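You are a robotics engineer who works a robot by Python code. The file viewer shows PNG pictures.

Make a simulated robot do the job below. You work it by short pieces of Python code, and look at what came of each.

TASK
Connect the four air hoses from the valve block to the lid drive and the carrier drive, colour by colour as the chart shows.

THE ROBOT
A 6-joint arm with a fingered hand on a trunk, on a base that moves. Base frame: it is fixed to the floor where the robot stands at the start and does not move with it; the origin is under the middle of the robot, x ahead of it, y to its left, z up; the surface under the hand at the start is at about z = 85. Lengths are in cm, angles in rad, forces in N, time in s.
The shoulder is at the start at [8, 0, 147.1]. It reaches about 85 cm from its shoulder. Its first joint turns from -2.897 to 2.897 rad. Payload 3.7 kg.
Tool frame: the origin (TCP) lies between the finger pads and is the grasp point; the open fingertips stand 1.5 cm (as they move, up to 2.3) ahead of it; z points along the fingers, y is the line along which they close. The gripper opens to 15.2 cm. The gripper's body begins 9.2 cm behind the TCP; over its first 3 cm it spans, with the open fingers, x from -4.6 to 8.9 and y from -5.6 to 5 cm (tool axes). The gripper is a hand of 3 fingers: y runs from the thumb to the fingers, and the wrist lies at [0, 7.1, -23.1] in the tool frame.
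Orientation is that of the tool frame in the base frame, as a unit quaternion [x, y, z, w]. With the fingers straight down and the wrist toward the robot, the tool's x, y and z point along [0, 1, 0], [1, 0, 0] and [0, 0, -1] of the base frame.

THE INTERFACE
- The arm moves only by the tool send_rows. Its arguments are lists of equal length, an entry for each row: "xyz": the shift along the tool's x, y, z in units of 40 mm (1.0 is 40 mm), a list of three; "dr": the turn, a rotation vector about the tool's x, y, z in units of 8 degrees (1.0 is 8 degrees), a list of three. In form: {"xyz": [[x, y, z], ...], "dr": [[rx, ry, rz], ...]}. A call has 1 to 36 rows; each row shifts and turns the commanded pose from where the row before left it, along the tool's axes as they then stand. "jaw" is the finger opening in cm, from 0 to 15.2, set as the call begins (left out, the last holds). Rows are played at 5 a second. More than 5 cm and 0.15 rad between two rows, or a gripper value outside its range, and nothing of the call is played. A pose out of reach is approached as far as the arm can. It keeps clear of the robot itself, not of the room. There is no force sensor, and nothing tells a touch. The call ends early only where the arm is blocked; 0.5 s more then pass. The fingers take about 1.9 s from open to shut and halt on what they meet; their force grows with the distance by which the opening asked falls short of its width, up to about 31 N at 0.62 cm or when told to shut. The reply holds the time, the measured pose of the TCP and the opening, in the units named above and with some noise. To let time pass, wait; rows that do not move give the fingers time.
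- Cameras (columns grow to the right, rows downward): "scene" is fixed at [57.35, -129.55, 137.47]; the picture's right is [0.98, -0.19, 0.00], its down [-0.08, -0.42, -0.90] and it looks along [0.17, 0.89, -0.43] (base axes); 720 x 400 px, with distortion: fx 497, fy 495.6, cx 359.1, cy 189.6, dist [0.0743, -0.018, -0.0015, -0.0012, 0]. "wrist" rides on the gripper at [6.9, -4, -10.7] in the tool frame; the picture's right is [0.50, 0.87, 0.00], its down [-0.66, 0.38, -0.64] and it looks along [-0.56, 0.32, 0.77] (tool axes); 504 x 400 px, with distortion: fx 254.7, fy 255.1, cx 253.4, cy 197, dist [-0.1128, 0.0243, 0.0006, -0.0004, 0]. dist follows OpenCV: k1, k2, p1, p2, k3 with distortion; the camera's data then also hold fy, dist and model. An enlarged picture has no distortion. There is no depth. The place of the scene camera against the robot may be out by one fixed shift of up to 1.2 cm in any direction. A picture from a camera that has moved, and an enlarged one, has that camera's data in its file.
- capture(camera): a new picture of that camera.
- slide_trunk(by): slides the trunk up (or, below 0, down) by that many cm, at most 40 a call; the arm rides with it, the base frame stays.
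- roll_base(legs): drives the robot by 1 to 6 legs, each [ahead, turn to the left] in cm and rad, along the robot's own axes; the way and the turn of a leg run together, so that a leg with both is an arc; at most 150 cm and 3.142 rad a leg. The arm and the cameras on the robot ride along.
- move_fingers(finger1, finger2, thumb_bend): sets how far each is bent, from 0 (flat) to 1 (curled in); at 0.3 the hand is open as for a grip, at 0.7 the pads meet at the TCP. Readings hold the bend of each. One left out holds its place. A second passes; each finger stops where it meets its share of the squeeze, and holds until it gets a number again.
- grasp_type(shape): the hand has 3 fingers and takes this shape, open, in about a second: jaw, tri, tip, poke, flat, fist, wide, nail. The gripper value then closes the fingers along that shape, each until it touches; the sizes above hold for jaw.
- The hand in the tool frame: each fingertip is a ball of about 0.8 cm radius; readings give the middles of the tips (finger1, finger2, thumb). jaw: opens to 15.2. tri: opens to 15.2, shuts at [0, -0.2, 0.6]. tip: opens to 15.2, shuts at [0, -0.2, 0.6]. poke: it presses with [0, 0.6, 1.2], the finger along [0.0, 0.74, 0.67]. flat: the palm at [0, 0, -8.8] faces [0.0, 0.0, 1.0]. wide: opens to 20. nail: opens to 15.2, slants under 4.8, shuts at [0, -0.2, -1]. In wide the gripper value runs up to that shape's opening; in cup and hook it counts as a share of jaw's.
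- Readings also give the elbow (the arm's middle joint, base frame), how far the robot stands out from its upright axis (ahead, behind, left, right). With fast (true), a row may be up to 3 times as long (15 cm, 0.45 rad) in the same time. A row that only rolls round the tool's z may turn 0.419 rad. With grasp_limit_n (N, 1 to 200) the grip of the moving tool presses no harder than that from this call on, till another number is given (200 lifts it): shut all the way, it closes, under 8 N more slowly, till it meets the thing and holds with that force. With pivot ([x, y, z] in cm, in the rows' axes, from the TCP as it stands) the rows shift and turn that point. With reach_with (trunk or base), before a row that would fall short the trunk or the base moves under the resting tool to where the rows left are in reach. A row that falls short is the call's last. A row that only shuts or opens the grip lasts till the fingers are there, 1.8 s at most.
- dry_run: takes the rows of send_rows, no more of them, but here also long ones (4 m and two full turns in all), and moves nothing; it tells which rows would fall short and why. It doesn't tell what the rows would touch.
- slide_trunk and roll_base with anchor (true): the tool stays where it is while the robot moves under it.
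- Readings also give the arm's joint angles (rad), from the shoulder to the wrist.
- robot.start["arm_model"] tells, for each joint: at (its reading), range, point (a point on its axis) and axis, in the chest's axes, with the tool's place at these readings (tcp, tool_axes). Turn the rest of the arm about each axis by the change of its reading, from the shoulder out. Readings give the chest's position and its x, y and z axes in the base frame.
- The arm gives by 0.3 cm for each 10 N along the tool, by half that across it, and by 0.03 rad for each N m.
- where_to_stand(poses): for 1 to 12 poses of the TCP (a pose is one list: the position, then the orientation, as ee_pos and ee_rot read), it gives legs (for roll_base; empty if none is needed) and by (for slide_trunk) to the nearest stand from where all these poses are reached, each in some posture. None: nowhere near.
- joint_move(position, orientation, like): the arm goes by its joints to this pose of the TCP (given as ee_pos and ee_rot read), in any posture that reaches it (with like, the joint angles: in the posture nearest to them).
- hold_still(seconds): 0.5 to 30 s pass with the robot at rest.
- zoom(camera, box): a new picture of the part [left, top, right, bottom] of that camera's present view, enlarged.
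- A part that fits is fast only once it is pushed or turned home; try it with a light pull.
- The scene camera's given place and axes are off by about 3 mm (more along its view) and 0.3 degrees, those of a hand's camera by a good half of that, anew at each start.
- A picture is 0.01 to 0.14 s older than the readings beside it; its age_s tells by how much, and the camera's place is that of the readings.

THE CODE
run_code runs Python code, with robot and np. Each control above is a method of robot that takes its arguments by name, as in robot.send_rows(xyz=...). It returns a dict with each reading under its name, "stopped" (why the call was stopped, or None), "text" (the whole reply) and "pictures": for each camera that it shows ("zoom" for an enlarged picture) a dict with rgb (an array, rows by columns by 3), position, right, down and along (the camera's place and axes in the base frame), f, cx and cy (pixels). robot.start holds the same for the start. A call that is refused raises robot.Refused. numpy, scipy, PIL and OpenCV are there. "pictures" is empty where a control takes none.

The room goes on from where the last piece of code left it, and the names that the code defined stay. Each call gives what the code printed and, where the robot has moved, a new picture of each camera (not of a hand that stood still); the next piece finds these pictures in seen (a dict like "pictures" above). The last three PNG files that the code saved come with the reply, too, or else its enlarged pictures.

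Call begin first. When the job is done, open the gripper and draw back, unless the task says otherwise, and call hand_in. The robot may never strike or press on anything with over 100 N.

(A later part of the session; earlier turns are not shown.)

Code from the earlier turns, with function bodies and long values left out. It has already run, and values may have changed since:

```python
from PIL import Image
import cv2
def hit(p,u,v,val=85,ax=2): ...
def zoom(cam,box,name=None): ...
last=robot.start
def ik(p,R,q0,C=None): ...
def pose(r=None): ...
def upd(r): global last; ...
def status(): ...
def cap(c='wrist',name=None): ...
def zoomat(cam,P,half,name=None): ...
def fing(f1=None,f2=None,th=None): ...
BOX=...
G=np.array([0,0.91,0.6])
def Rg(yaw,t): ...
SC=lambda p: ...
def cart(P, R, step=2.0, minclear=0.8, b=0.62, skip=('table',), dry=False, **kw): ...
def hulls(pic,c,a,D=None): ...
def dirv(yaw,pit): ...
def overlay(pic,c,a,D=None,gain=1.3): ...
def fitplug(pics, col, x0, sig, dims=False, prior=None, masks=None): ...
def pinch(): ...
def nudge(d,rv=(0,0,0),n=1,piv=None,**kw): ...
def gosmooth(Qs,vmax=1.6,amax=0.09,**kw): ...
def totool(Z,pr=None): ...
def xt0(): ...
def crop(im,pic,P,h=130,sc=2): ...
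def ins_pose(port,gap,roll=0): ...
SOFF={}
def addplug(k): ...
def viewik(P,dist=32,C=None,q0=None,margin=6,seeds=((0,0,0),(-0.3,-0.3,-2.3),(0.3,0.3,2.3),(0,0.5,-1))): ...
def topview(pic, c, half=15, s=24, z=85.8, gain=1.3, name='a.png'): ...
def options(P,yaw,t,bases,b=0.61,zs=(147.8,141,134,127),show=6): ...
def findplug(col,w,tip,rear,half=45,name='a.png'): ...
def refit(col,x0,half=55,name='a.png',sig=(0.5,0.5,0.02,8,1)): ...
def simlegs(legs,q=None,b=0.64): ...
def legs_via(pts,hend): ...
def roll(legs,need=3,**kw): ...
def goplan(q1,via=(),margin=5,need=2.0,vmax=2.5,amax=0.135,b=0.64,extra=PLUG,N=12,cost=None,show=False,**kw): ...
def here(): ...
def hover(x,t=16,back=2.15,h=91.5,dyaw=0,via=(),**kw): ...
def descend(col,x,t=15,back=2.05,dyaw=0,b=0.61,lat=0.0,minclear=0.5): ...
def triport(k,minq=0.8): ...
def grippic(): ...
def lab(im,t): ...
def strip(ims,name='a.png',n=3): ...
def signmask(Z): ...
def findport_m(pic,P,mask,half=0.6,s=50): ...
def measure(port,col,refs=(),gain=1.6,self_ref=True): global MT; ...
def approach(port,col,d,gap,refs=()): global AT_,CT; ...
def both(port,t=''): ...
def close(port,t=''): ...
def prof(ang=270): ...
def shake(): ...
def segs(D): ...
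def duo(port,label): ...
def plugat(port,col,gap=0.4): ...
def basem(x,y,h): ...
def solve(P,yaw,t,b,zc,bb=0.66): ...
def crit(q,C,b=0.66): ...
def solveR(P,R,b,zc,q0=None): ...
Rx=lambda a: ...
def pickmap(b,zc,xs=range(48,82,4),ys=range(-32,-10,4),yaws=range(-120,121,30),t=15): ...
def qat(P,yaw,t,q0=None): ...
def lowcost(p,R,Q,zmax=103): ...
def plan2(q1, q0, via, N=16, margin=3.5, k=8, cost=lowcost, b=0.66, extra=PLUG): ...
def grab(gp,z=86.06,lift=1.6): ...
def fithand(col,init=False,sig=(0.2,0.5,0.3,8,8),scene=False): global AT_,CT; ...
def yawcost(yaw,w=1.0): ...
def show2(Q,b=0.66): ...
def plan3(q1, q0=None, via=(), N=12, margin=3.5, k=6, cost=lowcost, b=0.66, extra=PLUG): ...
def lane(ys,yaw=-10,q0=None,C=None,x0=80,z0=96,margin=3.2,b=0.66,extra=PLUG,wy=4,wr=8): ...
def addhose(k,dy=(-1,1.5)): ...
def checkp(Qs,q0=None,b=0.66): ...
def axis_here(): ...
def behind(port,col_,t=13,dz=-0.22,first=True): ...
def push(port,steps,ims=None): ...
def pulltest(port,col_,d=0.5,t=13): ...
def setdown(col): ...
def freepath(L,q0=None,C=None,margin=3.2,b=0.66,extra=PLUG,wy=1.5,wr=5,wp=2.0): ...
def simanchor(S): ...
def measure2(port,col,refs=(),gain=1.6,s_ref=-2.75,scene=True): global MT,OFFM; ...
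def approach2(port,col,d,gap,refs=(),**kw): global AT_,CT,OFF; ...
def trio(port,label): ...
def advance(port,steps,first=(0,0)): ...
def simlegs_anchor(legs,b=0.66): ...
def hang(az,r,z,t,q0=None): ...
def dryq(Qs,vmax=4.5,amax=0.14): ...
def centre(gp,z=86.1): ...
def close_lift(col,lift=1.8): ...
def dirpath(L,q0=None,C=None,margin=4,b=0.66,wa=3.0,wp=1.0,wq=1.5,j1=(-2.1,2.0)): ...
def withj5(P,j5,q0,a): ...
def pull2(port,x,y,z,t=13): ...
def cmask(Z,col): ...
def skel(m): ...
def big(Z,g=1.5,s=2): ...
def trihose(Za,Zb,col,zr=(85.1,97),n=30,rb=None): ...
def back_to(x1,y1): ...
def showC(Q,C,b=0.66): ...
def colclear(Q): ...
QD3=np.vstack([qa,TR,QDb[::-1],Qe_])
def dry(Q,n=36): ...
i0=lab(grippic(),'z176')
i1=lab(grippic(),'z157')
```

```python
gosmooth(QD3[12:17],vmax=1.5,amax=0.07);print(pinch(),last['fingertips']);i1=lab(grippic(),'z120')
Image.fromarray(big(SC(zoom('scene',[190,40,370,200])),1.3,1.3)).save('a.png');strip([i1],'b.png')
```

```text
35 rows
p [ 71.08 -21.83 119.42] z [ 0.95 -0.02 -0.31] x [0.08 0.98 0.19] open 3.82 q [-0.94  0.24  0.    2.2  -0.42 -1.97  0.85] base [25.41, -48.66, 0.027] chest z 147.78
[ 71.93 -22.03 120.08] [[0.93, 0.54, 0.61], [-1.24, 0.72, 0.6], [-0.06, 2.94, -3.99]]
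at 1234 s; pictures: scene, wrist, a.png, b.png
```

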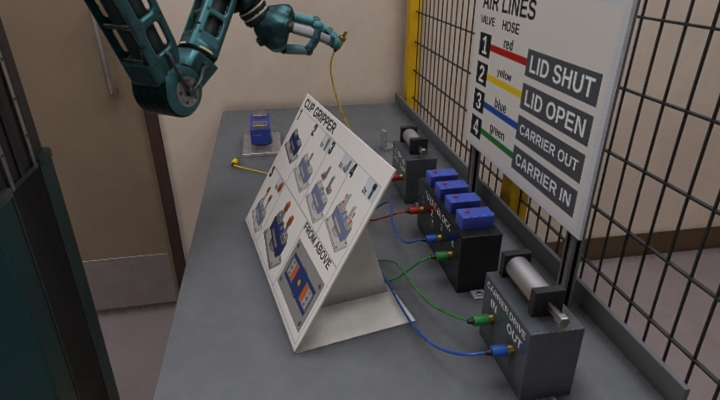

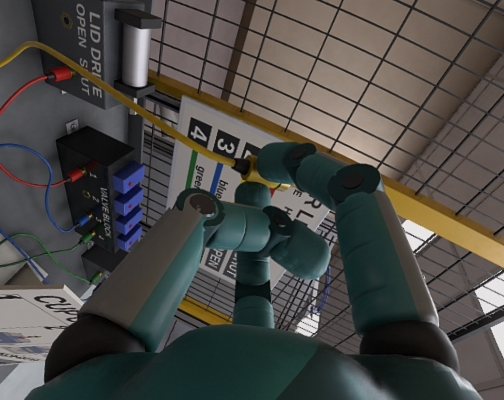

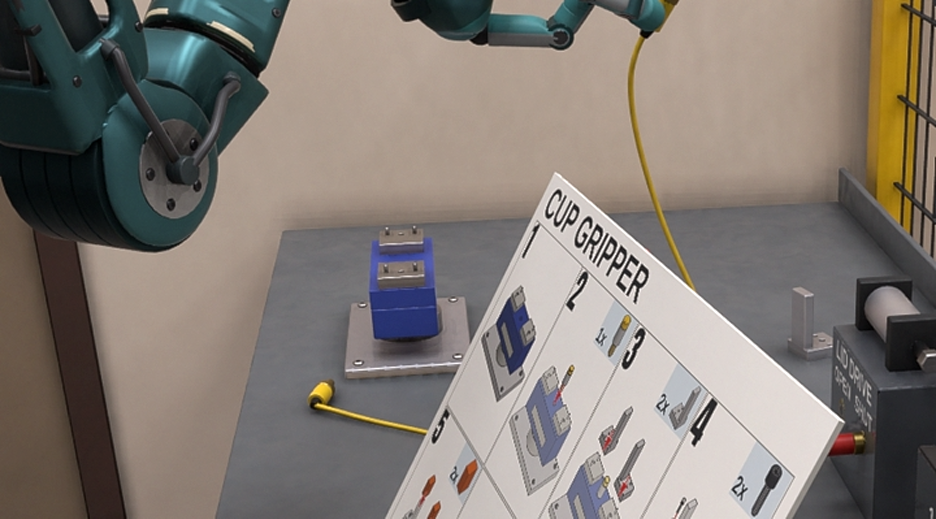

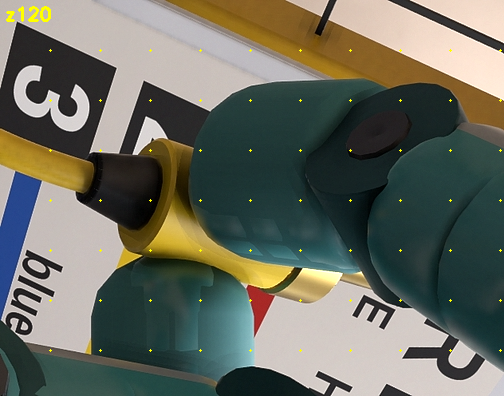

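```python
S=SC(cap('scene'));print(hit(S,234,163,85.7))
Zs=SC(zoomat('scene',pinch(),25));Image.fromarray(big(Zs,1.3,1.3)).save('b.png')
```

```text
[46.2  -1.19 85.7 ]
at 1234 s; pictures: b.png
```

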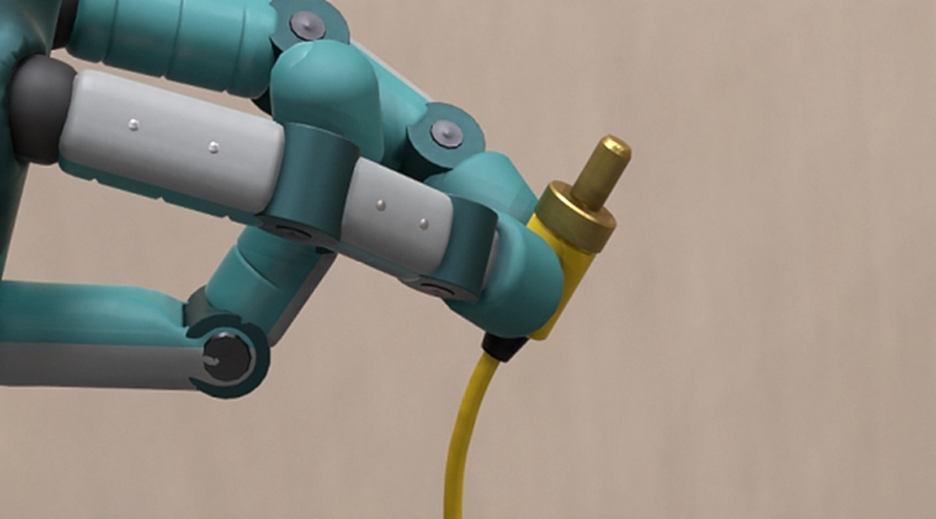

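```python
CT=np.array([-0.1,2.2,1.7]);AT_=dirv(88,13)
p,R_=pose();c=p+R_@CT;a=R_@AT_
Zw=totool(zoomat('wrist',c-1.0*a,60));Zs=totool(SC(zoomat('scene',c,33)))
m=np.zeros(Zw['rgb'].shape[:2],np.uint8)
for _,h,k in hulls(Zw,CT,AT_):cv2.fillConvexPoly(m,h,1,cv2.LINE_8,4)
hsv=cv2.cvtColor(Zw['rgb'],cv2.COLOR_RGB2HSV)
x,cs=fitplug([Zw,Zs],'yellow',xt0(),(0.3,0.4,0.4,8,8));print(x,cs)
Image.fromarray(np.hstack([crop(overlay(Z,x[:3],dirv(x[3],x[4])),Z,x[:3]-1.0*dirv(x[3],x[4]),180,2) for Z in (Zw,Zs)])).save('a.png')
```

```text
[ 0.2   2.09  1.58 86.83 12.07] 740.2911214100363
at 1234 s; pictures: a.png
```

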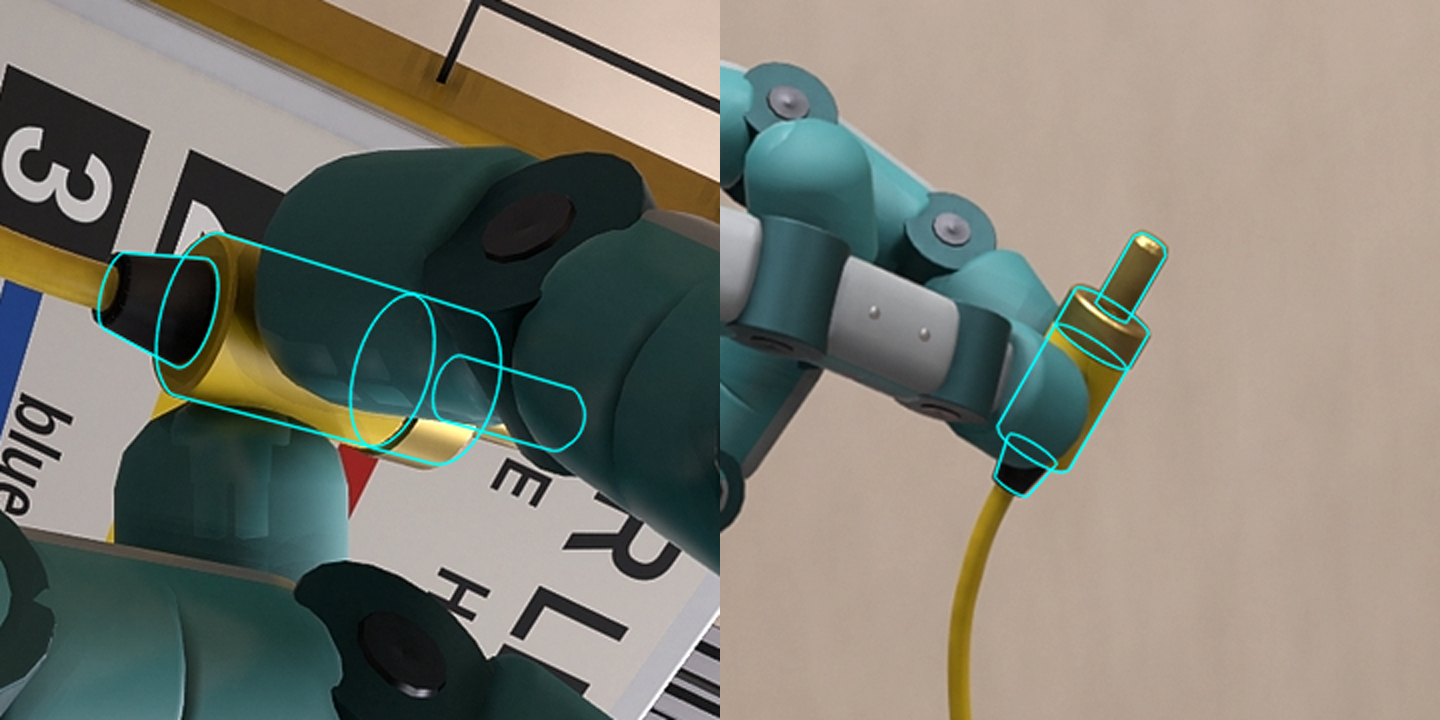

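```python
CT=x[:3].copy();AT_=dirv(x[3],x[4])
Qv=dirpath([((75,-25,116.5),-12,50),((79,-30.5,112),-15,42)],margin=4,wq=1.8,wa=2.0)
Qw=freepath([((82,-36,107),-15),((82,-41.5,102),-15),((81.3,-45.5,98),-15),((81.2,-48.5,95),-8)],q0=Qv[-1],wp=1.0,margin=3.2)
p,R=ins_pose('v2',1.6);p=p-np.array([0,0.3,0.1]);qi,e=ik(p,R,Qw[-1]);qi2,e2=ik(p+[0,0.3,1.3],R,qi);print(e,e2)
QV=np.vstack([Qv,Qw,qi2,qi]);QV[:,5]=np.maximum(QV[:,5],-1.995);show2(QV);checkp(QV)
```

```text
1.259861948636405e-10 2.6070254629890708e-12
[-0.83  0.24  0.    2.09 -0.39 -1.96  0.81] [ 75.  -25.  116.5] yaw/pitch -15 53 roll 0.08 [('hand-sign', 6.8), ('arm-sign', 12.2)]
[-0.67  0.32  0.    1.87 -0.35 -1.97  0.91] [ 79.  -30.4 112. ] yaw/pitch -23 46 roll 0.01 [('hand-sign', 3.7), ('arm-sign', 8.0)]
[-0.43  0.35  0.    1.75 -0.14 -1.98  0.76] [ 82. -36. 107.] yaw/pitch -21 35 roll -0.01 [('hand-sign', 3.2), ('arm-sign', 5.8)]
[-0.25  0.35  0.    1.63 -0.01 -1.98  0.7 ] [ 82.  -41.5 102. ] yaw/pitch -24 25 roll -0.01 [('hand-sign', 3.0), ('hand-valves', 4.3)]
[-0.13  0.36  0.    1.51  0.07 -1.98  0.66] [ 81.1 -45.5  98.1] yaw/pitch -27 18 roll -0.02 [('hand-sign', 3.0), ('arm-sign', 3.2)]
[ 0.01  0.46  0.    1.28  0.26 -1.98  0.79] [ 80.5 -48.5  95.4] yaw/pitch -40 5 roll 0.02 [('arm-sign', 2.4), ('hand-valve', 2.7)]
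[ 0.08  0.61  0.    0.9  -0.   -2.   -0.  ] [ 81.2 -50.7  92.6] yaw/pitch -3 -2 roll -0.0 [('hand-hoseb', 1.5), ('arm-sign', 2.2)]
[ 0.09  0.63  0.    0.82 -0.   -1.94 -0.01] [ 81.  -51.   91.3] yaw/pitch -3 -3 roll 0.0 [('hand-hoseb', 0.8), ('hand-hoseg', 1.4)]
plug min 0.1 min clear [('hand-hoseb', 0.8), ('hand-hoseg', 1.4), ('hand-plugv3', 1.5), ('hand-hosev3', 1.6), ('arm-sign', 1.8)]
at 1234 s; pictures: none, as the robot has not moved
```

```python
Qw2=freepath([((81.5,-45.3,98),-15),((81.3,-48.3,95.3),-8)],q0=Qw[1],wp=1.0,margin=2.2,wy=3)
QV=np.vstack([Qv,Qw[:2],Qw2,qi2]);QV[:,5]=np.maximum(QV[:,5],-1.995);show2(QV[3:]);m=checkp(QV)
if m>1.4:
    gosmooth(QV[:4],vmax=1.2,amax=0.06);print(pinch(),last['fingertips']);strip([lab(grippic(),'lane')],'b.png')
```

```text
[-0.25  0.35  0.    1.63 -0.01 -1.98  0.7 ] [ 82.  -41.5 102. ] yaw/pitch -24 25 roll -0.01 [('hand-sign', 3.0), ('hand-valves', 4.3)]
[-0.1   0.34  0.    1.53  0.05 -1.98  0.45] [ 81.5 -45.3  98. ] yaw/pitch -17 18 roll -0.01 [('hand-sign', 2.5), ('arm-sign', 2.6)]
[-0.    0.36  0.    1.41  0.04 -1.98  0.26] [ 80.9 -48.3  95.3] yaw/pitch -12 13 roll -0.01 [('arm-sign', 1.9), ('hand-sign', 2.1)]
[ 0.08  0.61  0.    0.9  -0.   -2.   -0.  ] [ 81.2 -50.7  92.6] yaw/pitch -3 -2 roll -0.0 [('hand-hoseb', 1.5), ('arm-sign', 2.2)]
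plug min 0.8 min clear [('arm-sign', 1.5), ('hand-hoseb', 1.5), ('hand-sign', 2.1), ('hand-plugv1', 2.2), ('hand-plugv3', 2.3)]
30 rows
p [ 80.91 -41.15 101.82] z [ 0.58 -0.28 -0.76] x [ 0.42  0.91 -0.01] open 3.83 q [-0.26  0.35  0.    1.63 -0.01 -1.98  0.71] base [25.41, -48.66, 0.027] chest z 147.78
[ 81.89 -41.6  101.95] [[0.93, 0.54, 0.61], [-1.24, 0.72, 0.6], [-0.03, 3.11, -3.99]]
at 1240 s; pictures: scene, wrist, b.png
```

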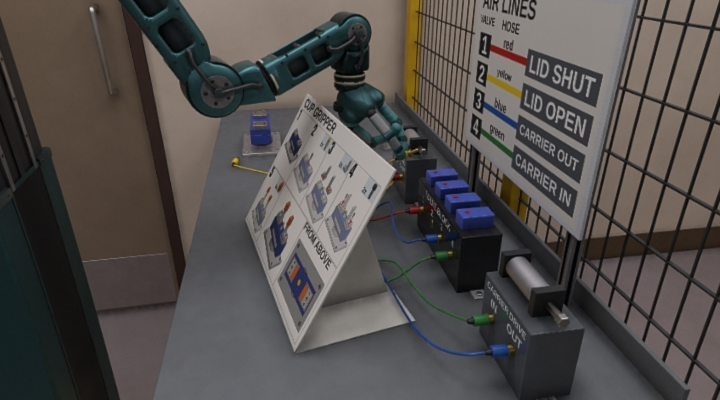

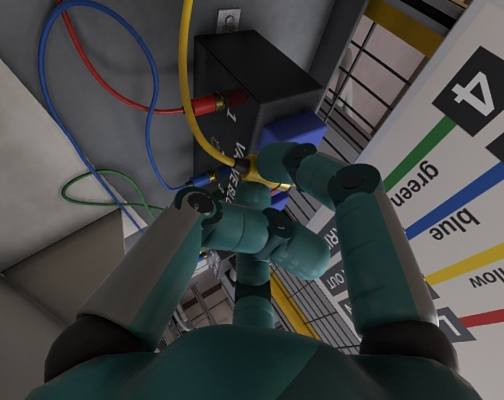

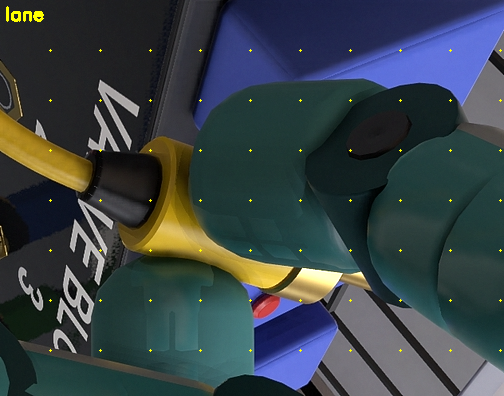

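```python
gosmooth(QV[4:],vmax=0.9,amax=0.05);print(pinch(),last['fingertips']);x=fithand('yellow');simanchor([0,0.6])
```

```text
23 rows
p [ 80.05 -50.86  92.92] z [ 0.21 -0.01 -0.98] x [ 0.05  1.   -0.  ] open 3.83 q [ 0.08  0.61  0.    0.9  -0.   -2.   -0.  ] base [25.41, -48.66, 0.027] chest z 147.78
[ 81.07 -50.92  92.53] [[0.93, 0.54, 0.61], [-1.24, 0.72, 0.6], [-0.03, 3.11, -3.99]]
in hand [ 0.11  2.15  1.84 87.37  8.29] 347
tips [[0.93, 0.54, 0.61], [-1.24, 0.72, 0.6]]
0 [ 0.08  0.61  0.    0.91 -0.   -2.   -0.01] 0.0 [('hand-hoseb', 1.4), ('arm-sign', 2.2), ('hand-hoseg', 2.2)]
0.6 [ 0.09  0.59  0.    0.93 -0.   -2.01 -0.01] 0.27 [('hand-hoseb', 1.4), ('arm-sign', 1.9), ('hand-plugv3', 2.0)]
at 1245 s; pictures: scene, wrist, a.png
```

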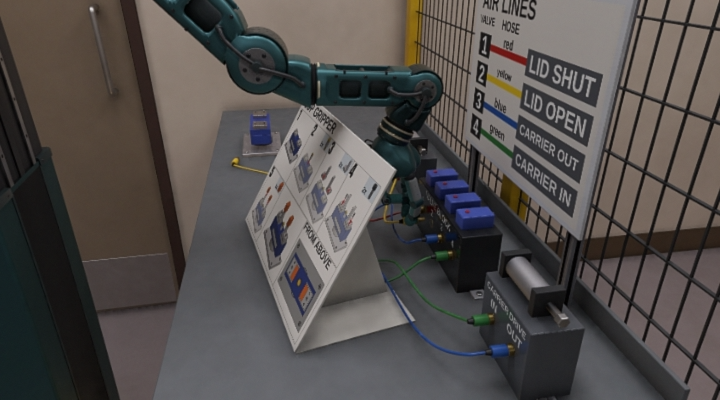

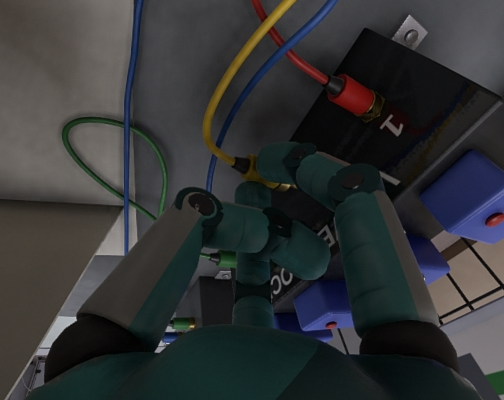

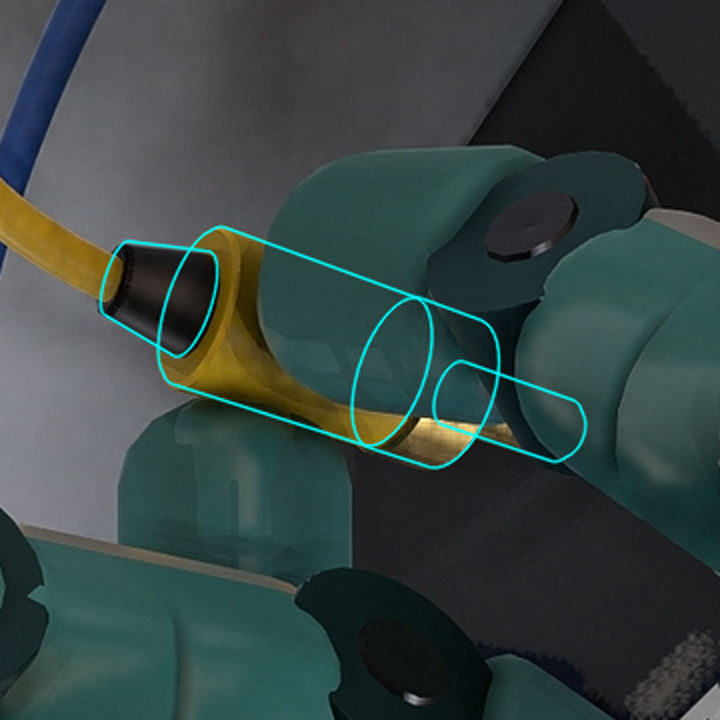

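```python
CT=np.array([0.17,2.1,1.65]);AT_=dirv(87,11.5)
p,R=ins_pose('v2',1.3);P=p+R@G-np.array([0,0.2,0.1]);sk=('table','hoseb','hoseg','hosev3','hosev1')
cart(P,R,step=0.7,b=0.66,skip=sk,minclear=0.5)
r=upd(robot.roll_base(legs=[[0.6,0]],anchor=True));status();print(last['chest position'])
SOFF['v2']=np.array([-0.08,-0.01,-0.05])
d,xf=measure('v2','yellow',refs=())
```

```text
cart: worst ('hand-plugv3', 1.6) ikerr 0.0 q [ 0.08  0.66  0.    0.77 -0.   -1.93 -0.01]
  pinch [ 81.34 -50.75  91.31] ang err [ 0.04  0.01 -0.09]
p [ 80.38 -50.82  91.58] z [ 0.2  -0.01 -0.98] x [ 0.05  1.   -0.  ] open 3.82 q [ 0.08  0.63  0.    0.83 -0.   -1.96 -0.01] base [25.9, -48.08, 0.03] chest z 147.7
[26.48, -48.27, 147.7]
  self [ 0.   -0.1  -0.14] visible 0.07 q 0.7
cam off [0.03 0.   0.02] | yaw,pitch [-1.24  1.75] 
TIP - PORT [-1.11 -0.21 -0.11] collar - port [-2.5  -0.18 -0.15] | in tool [0.16 2.23 1.56] [0.03 0.99 0.17] pinch [ 81.39 -50.87  91.17] j4 0.829
at 1247 s; pictures: scene, wrist, a.png
```

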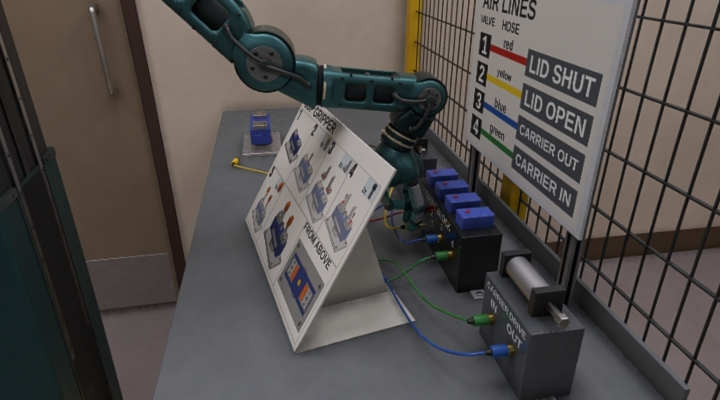

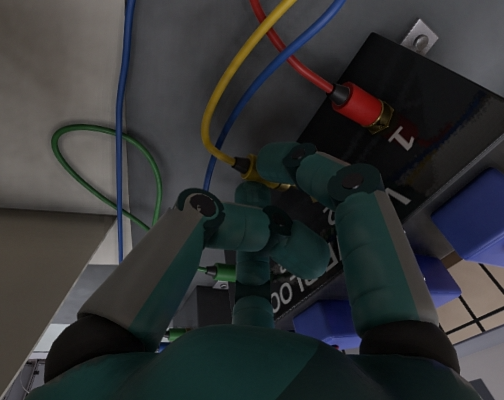

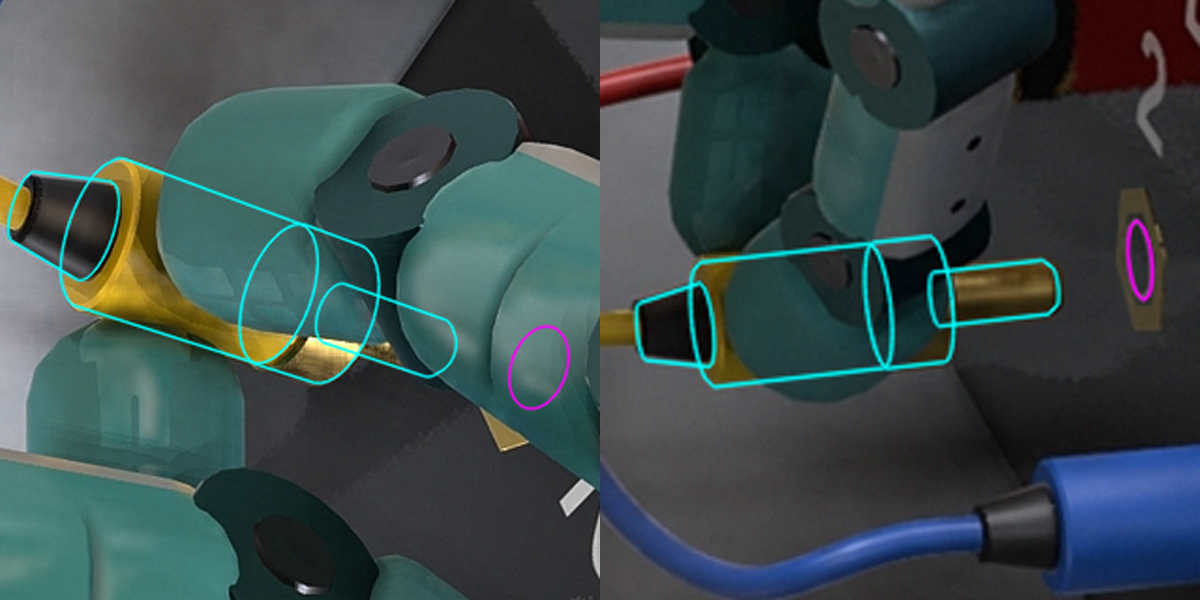

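```python
d,xf=approach('v2','yellow',d,0.4,refs=())
```

```text
self [ 0.   -0.14 -0.28] visible 0.23 q 0.85
cam off [0.13 0.03 0.11] | yaw,pitch [-0.66  2.52] 
TIP - PORT [-0.47 -0.01  0.04] collar - port [-1.86  0.01 -0.02] | in tool [0.13 2.07 1.73] [0.04 0.99 0.16] pinch [ 82.05 -50.69  91.4 ] j4 0.759
at 1248 s; pictures: scene, wrist, a.png
```

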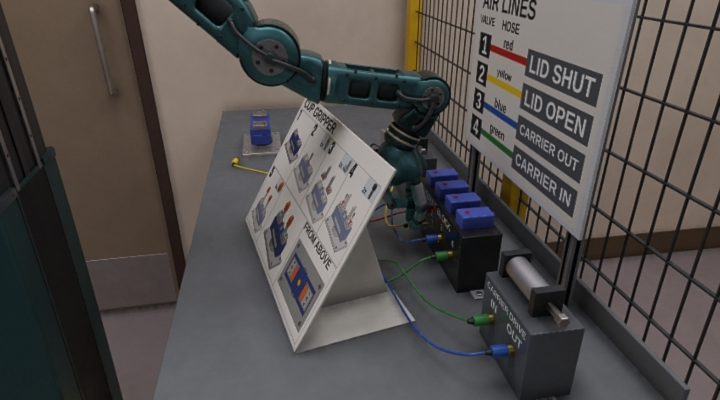

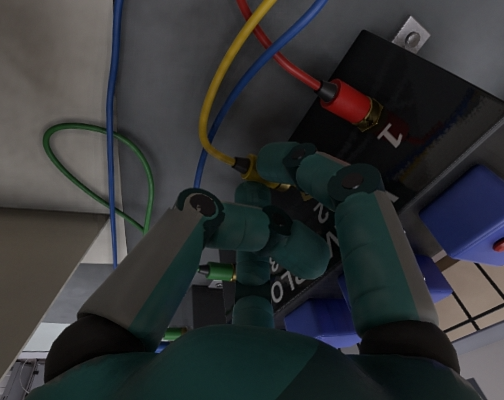

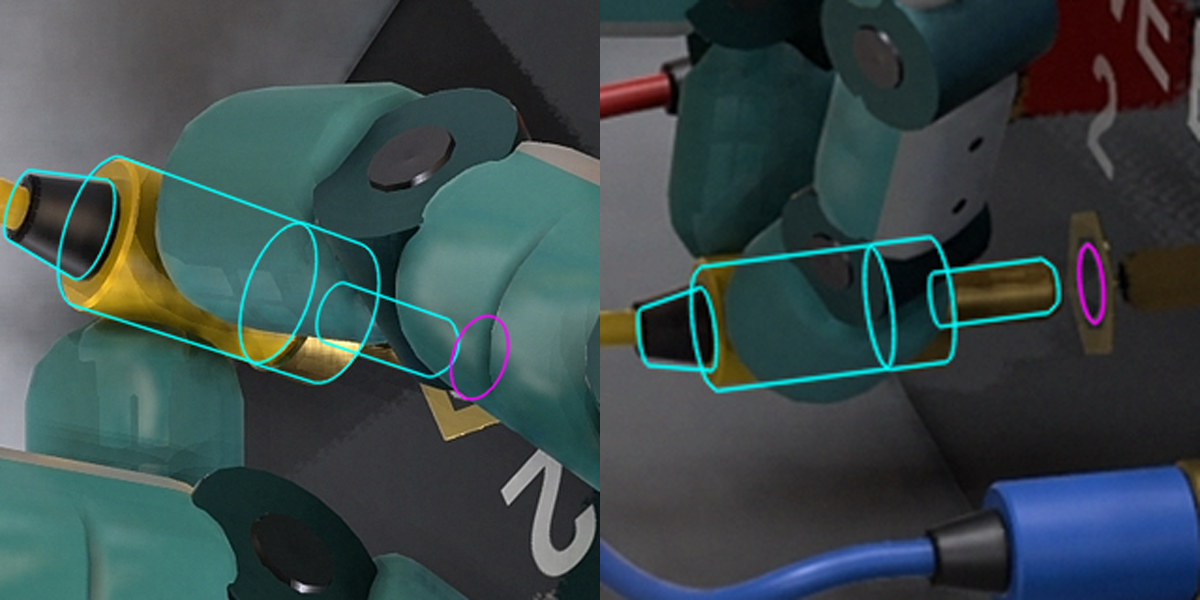

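```python
print(last['chest position']);advance('v2',(0.35,0.45),(0.01,-0.04))
```

```text
[26.18, -48.33, 147.79]
adv 0.35 [ 82.54 -50.68  91.52] [[0.93, 0.54, 0.61], [-1.24, 0.72, 0.6]] [26.22, -48.33, 147.79] [('hand-valve', 1.5)]
adv 0.45 [ 82.8  -50.79  91.27] [[0.93, 0.54, 0.61], [-1.24, 0.72, 0.6]] [26.19, -48.32, 147.79] [('hand-valve', 1.2)]
at 1249 s; pictures: scene, wrist, a.png
```

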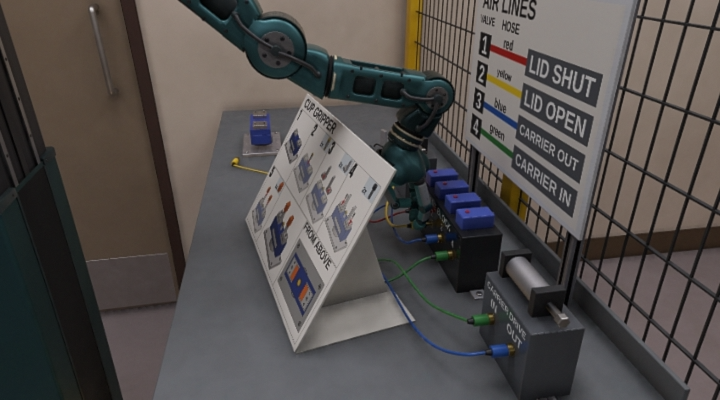

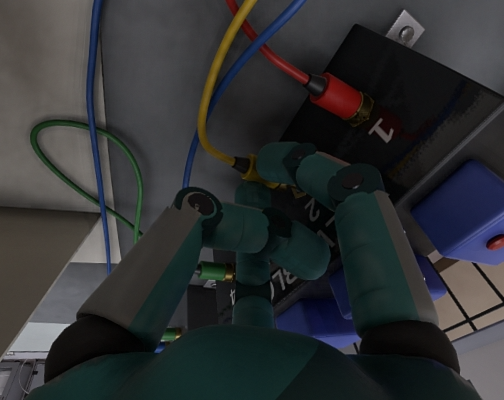

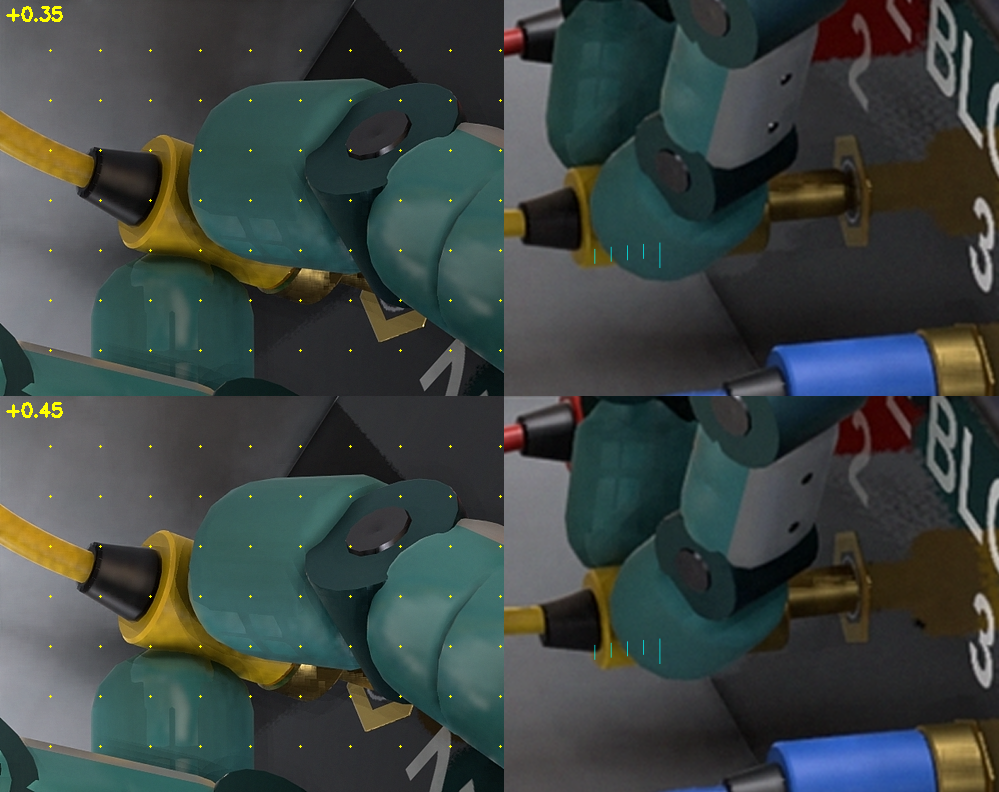

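```python
advance('v2',(0.4,0.35))
```

```text
adv 0.4 [ 83.07 -50.7   91.38] [[0.93, 0.54, 0.61], [-1.24, 0.72, 0.6]] [26.17, -48.3, 147.72] [('hand-valve', 0.8)]
adv 0.35 [ 83.36 -50.79  91.4 ] [[0.93, 0.54, 0.61], [-1.24, 0.72, 0.6]] [26.2, -48.29, 147.72] [('hand-valve', 0.6)]
at 1250 s; pictures: scene, wrist, a.png
```

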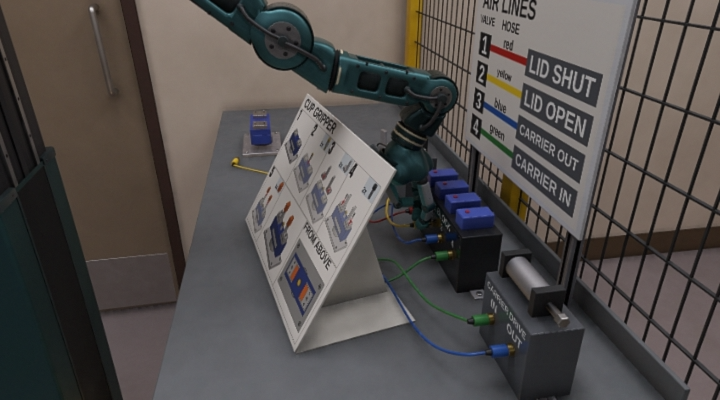

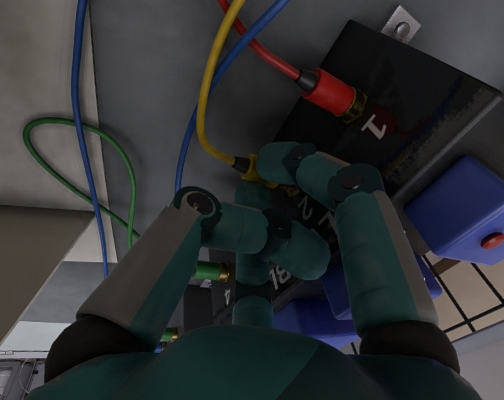

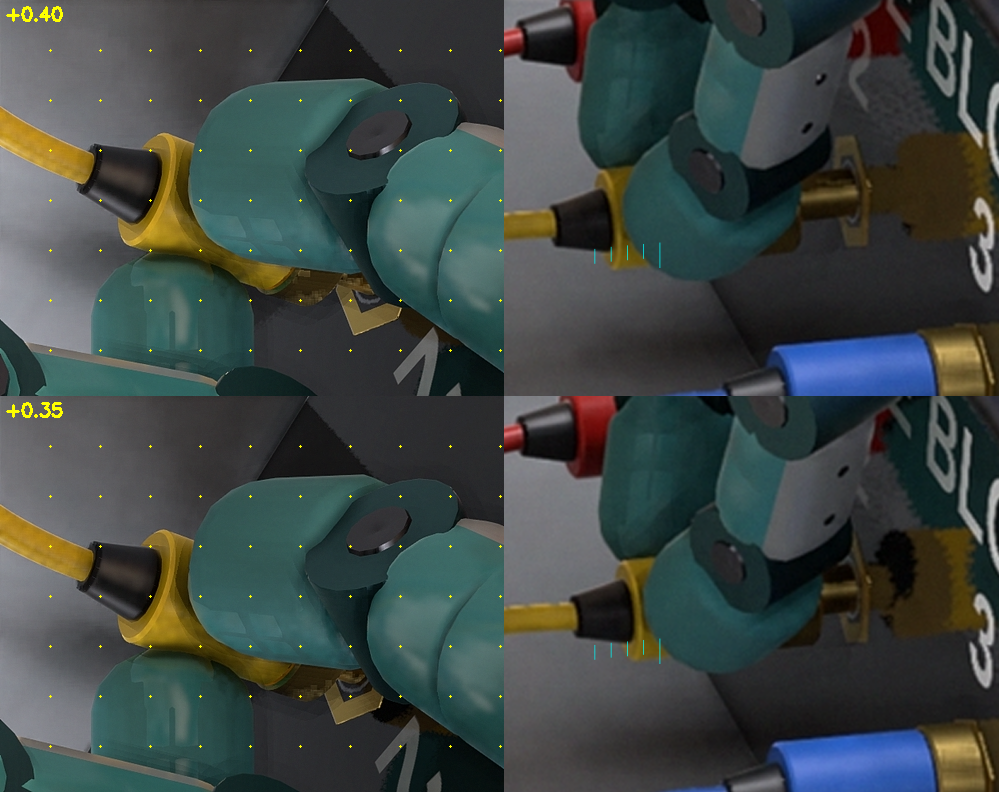

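```python
advance('v2',(0.27,))
```

```text
adv 0.27 [ 83.34 -50.7   91.31] [[0.93, 0.54, 0.61], [-1.24, 0.72, 0.6]] [26.11, -48.46, 147.76] [('hand-valve', 0.4)]
at 1251 s; pictures: scene, wrist, a.png
```

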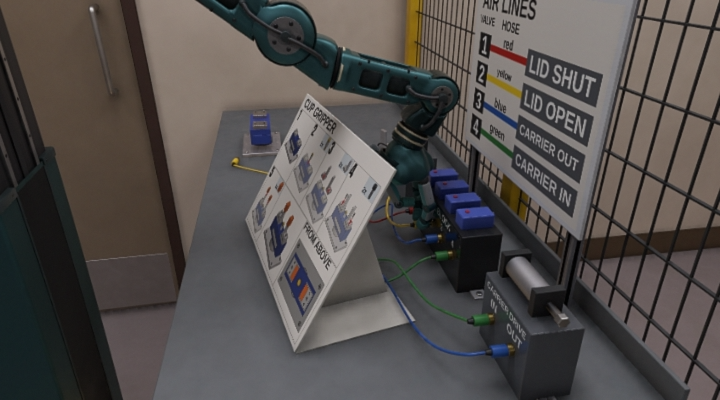

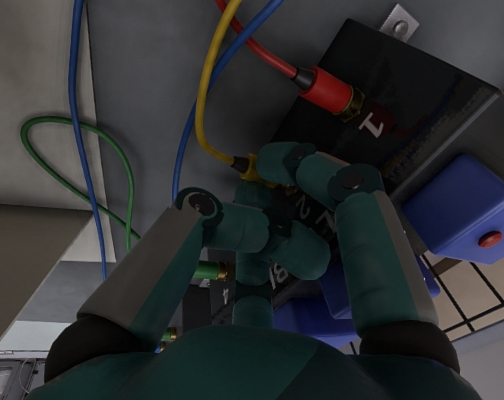

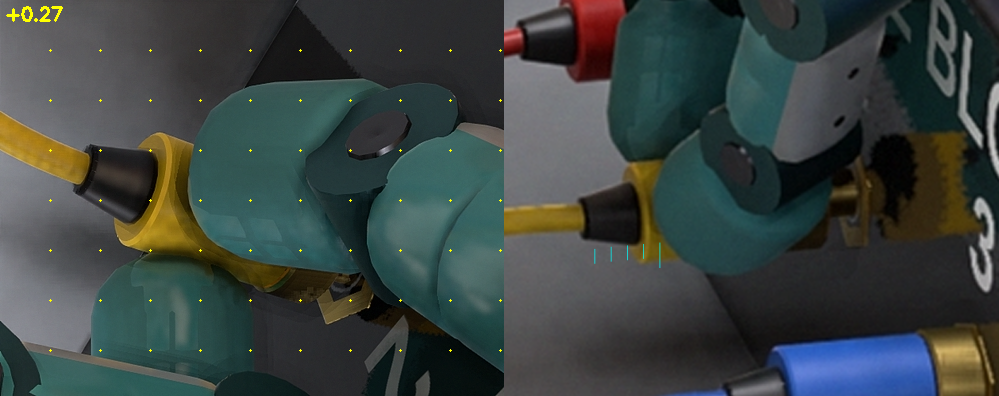

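```python
nudge((-0.2,0,0),n=1);p,R=pose();COL=p+R@MT[0];print('COL',COL,pinch(),last['chest position'])
fing(0.64,0.66,None);nudge((-0.7,0,0),n=2);fing(0.625,0.625,None)
Image.fromarray(trio('v2','open')).save('a.png');print(pinch())
```

```text
COL [ 84.7  -50.63  90.43] [ 83.34 -50.69  91.31] [26.15, -48.28, 147.71]
[0.64, 0.65, 1.0] [[1.75, 0.98, 0.68], [-1.49, 0.87, 0.62], [0.01, 3.02, -3.96]] 3.83
[0.62, 0.62, 1.0] [[1.97, 1.22, 0.51], [-2.01, 1.13, 0.59], [0.01, 3.02, -3.96]] 3.81
[ 82.92 -50.53  91.35]
at 1255 s; pictures: scene, wrist, a.png
```

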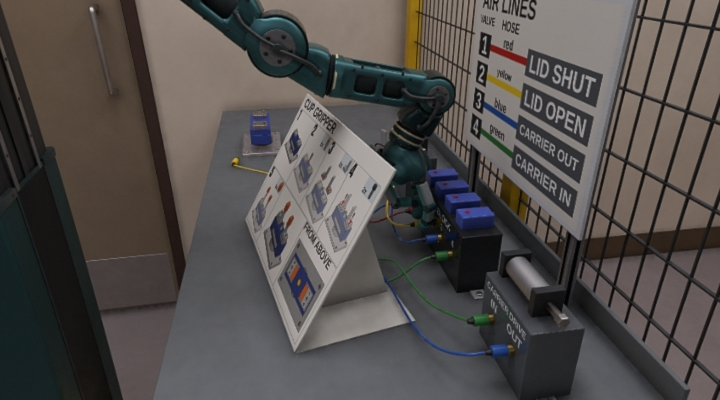

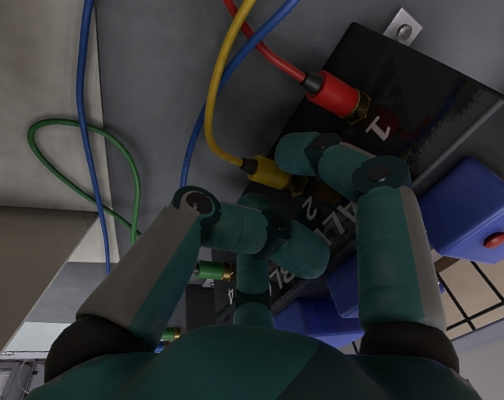

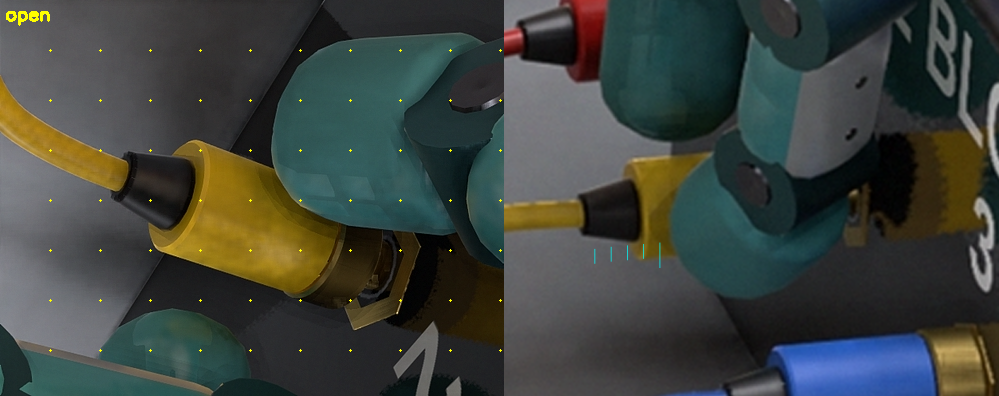

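```python
sk=('table','hoseb','hoseg','hosev3','hosev1')
cart((81.35,-50.62,91.0),Rg(0,12),step=0.7,b=0.625,skip=sk,minclear=0.3)
cart((81.3,-50.62,90.35),Rg(0,12),step=0.5,b=0.625,skip=sk,minclear=0.3);i1=trio('v2','behind')
fing(0.71,0.71,None);i2=trio('v2','closed');strip([i1,i2],n=1);print(pinch(),last['chest position'])
```

```text
cart: worst ('hand-plugv3', 1.2) ikerr 0.0 q [ 0.08  0.62  0.    0.83 -0.03 -1.94 -0.05]
  pinch [ 81.36 -50.7   90.98] ang err [-0.06 -0.06 -0.17]
cart: worst ('hand-plugv1', 0.9) ikerr 0.0 q [ 0.08  0.63  0.    0.79 -0.03 -1.91 -0.05]
  pinch [ 81.19 -50.65  90.33] ang err [-0.06 -0.06 -0.17]
[0.69, 0.69, 1.0] [[0.89, 0.49, 0.61], [-0.82, 0.45, 0.58], [-0.07, 2.93, -4.07]] 3.89
[ 81.24 -50.65  90.32] [26.24, -48.41, 147.7]
at 1258 s; pictures: scene, wrist, a.png
```

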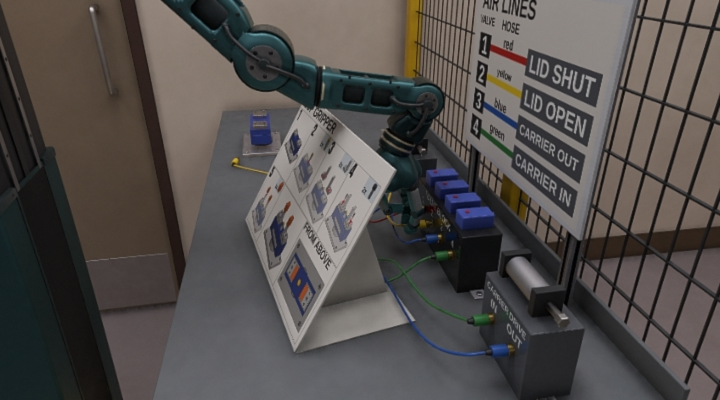

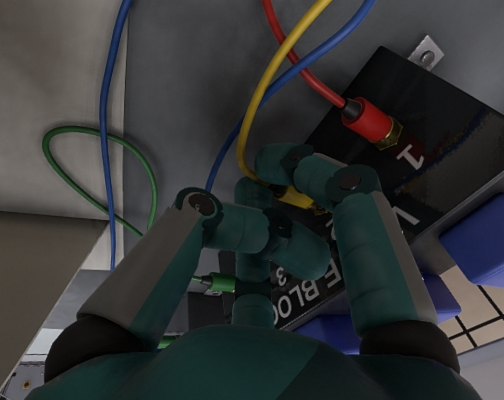

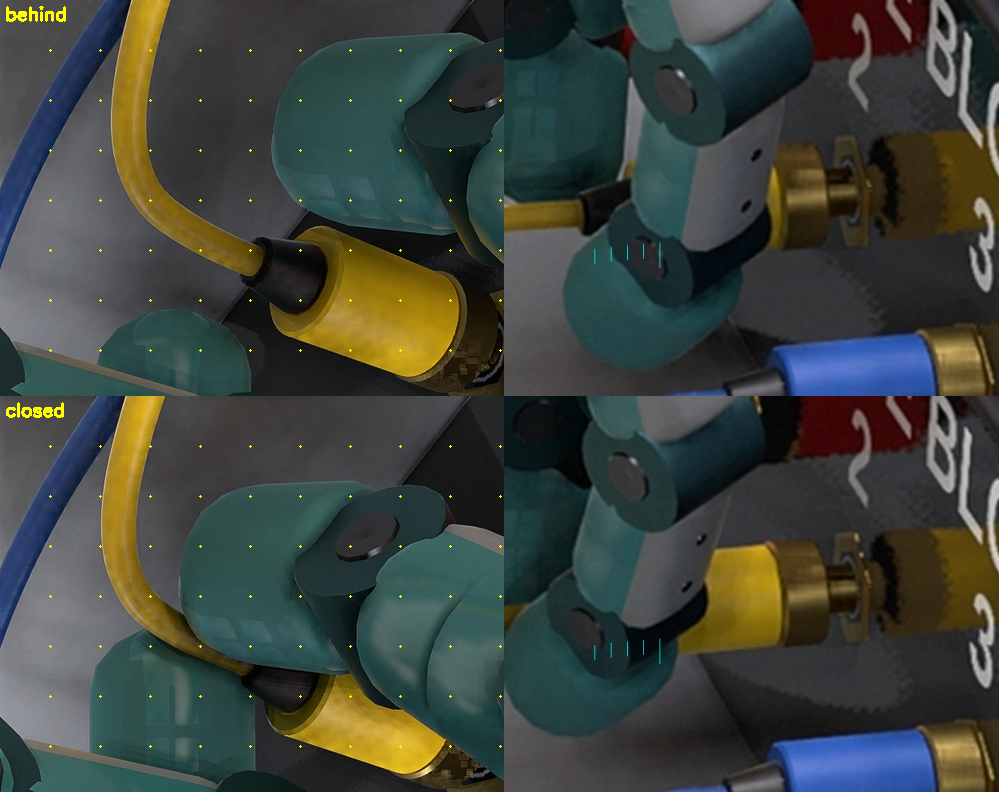

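```python
ims=push('v2',(0.8,0.45,0.4))
```

```text
push 0.8 [ 81.58 -50.71  90.33] [[0.84, 0.45, 0.72], [-0.74, 0.35, 0.6]] [25.96, -48.37, 147.75] j4 0.716
push 0.45 [ 81.56 -50.72  90.42] [[0.76, 0.42, 0.57], [-0.65, 0.37, 0.58]] [25.93, -48.41, 147.76] j4 0.663
push 0.4 [ 82.14 -50.68  90.31] [[0.88, 0.39, 0.44], [-0.66, 0.4, 0.44]] [25.97, -48.42, 147.76] j4 0.611
at 1260 s; pictures: scene, wrist, a.png
```

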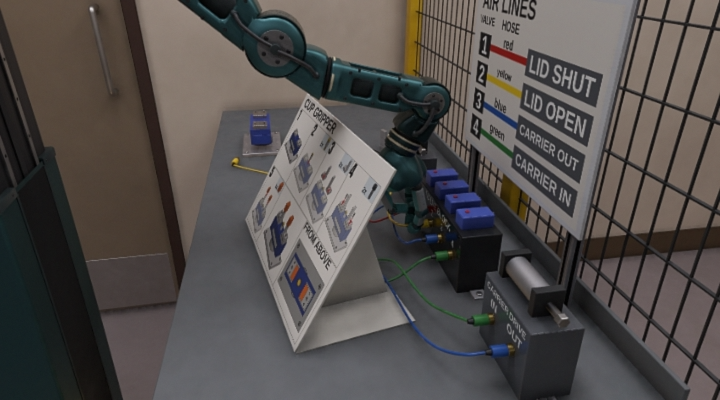

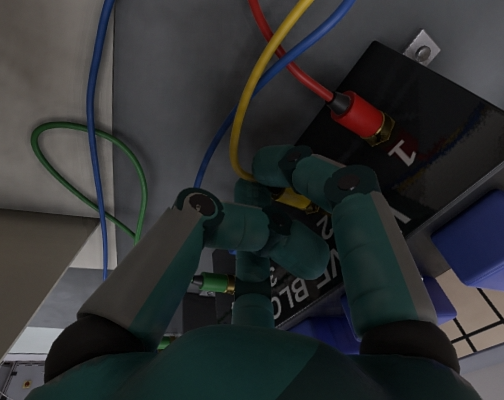

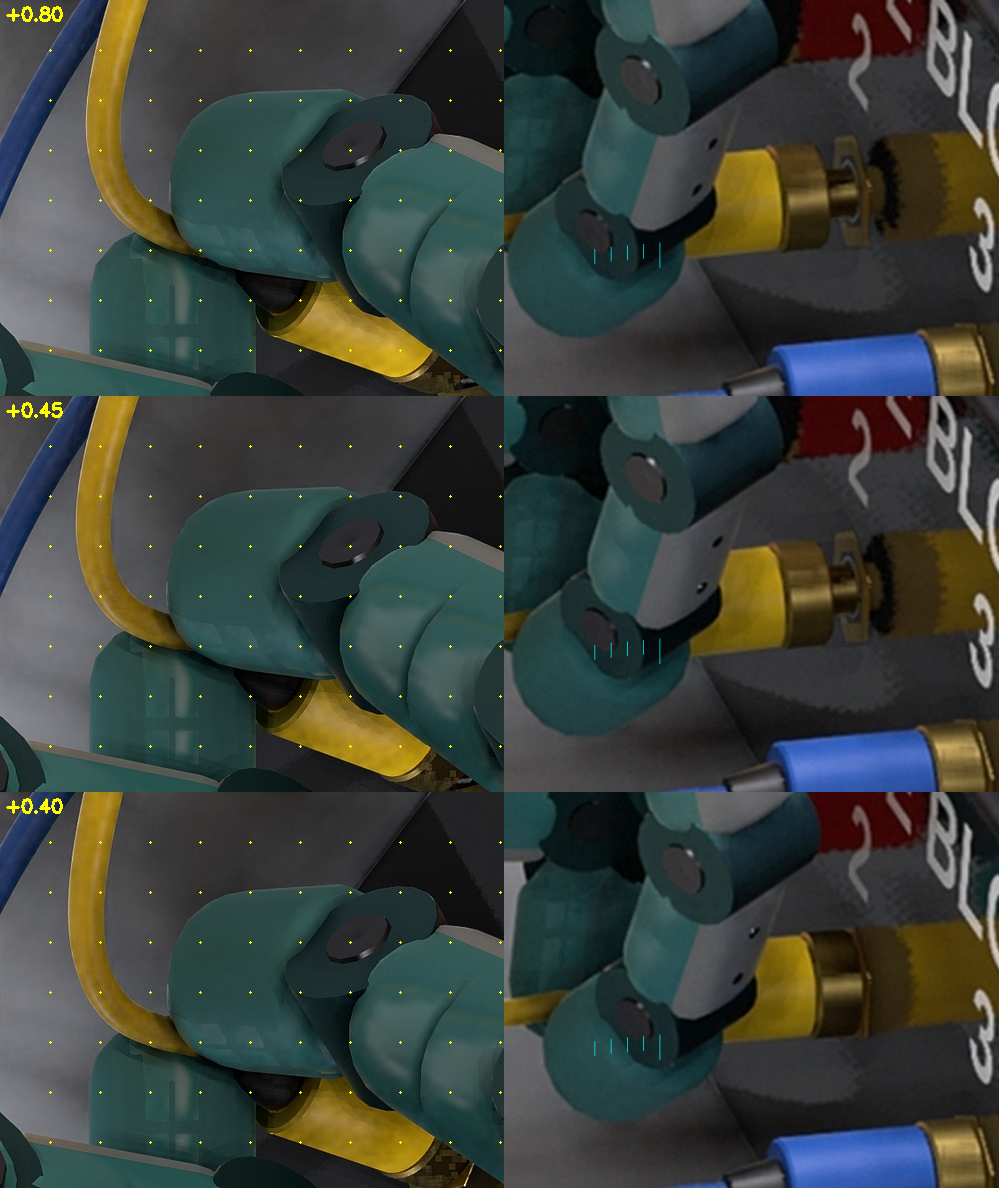

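```python
nudge((-1.0,0,0),n=2);print(pinch(),last['chest position']);fing(0.635,0.635,None)
sk=('table','hoseb','hoseg','hosev3','hosev1')
cart((83.2,-50.65,90.6),Rg(0,13),step=0.6,b=0.635,skip=sk,minclear=0.3)
nudge((0,0,0),grasp_limit_n=7);fing(0.69,0.69,None);c0=np.array(last['chest position']);p0=pinch()
nudge((-0.45,0,0),n=3);print('pull: pinch moved',pinch()-p0,'chest',np.array(last['chest position'])-c0);i1=trio('v2','pull')
fing(0.635,0.635,None);nudge((0,0,0.5),n=1,grasp_limit_n=200)
cart((82.5,-50.65,92.4),Rg(0,14),step=0.7,b=0.635,skip=sk,minclear=0.3)
r=upd(robot.roll_base(legs=[[-0.8,0]],anchor=True));status();i2=trio('v2','clear');strip([i1,i2],n=1)
```

```text
[ 81.93 -50.76  90.48] [26.19, -48.37, 147.74]
[0.63, 0.63, 0.99] [[1.9, 1.11, 0.58], [-1.92, 1.09, 0.58], [0.0, 2.95, -3.93]] 3.75
cart: worst ('hand-valve', 0.8) ikerr 0.0 q [ 0.08  0.71  0.    0.64 -0.02 -1.82 -0.05]
  pinch [ 83.22 -50.52  90.7 ] ang err [0.13 0.15 0.26]
[0.66, 0.64, 1.0] [[1.42, 0.72, 0.71], [-1.57, 0.91, 0.71], [-0.01, 2.9, -4.1]] 3.87
pull: pinch moved [-0.51  0.04 -0.05] chest [0.01 0.   0.  ]
[0.63, 0.62, 1.0] [[1.73, 0.96, 0.76], [-1.87, 1.08, 0.75], [0.0, 3.0, -3.99]] 3.97
cart: worst ('hand-valve', 1.4) ikerr 0.0 q [ 0.08  0.62  0.    0.88 -0.02 -1.96 -0.06]
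  pinch [ 82.5  -50.7   92.23] ang err [-0.22 -0.11 -0.19]
p [ 81.37 -50.67  92.81] z [ 0.24  0.   -0.97] x [-0.  1.  0.] open 3.81 q [ 0.08  0.66  0.    0.81 -0.02 -1.93 -0.06] base [25.48, -48.55, 0.027] chest z 147.73
at 1270 s; pictures: scene, wrist, a.png
```

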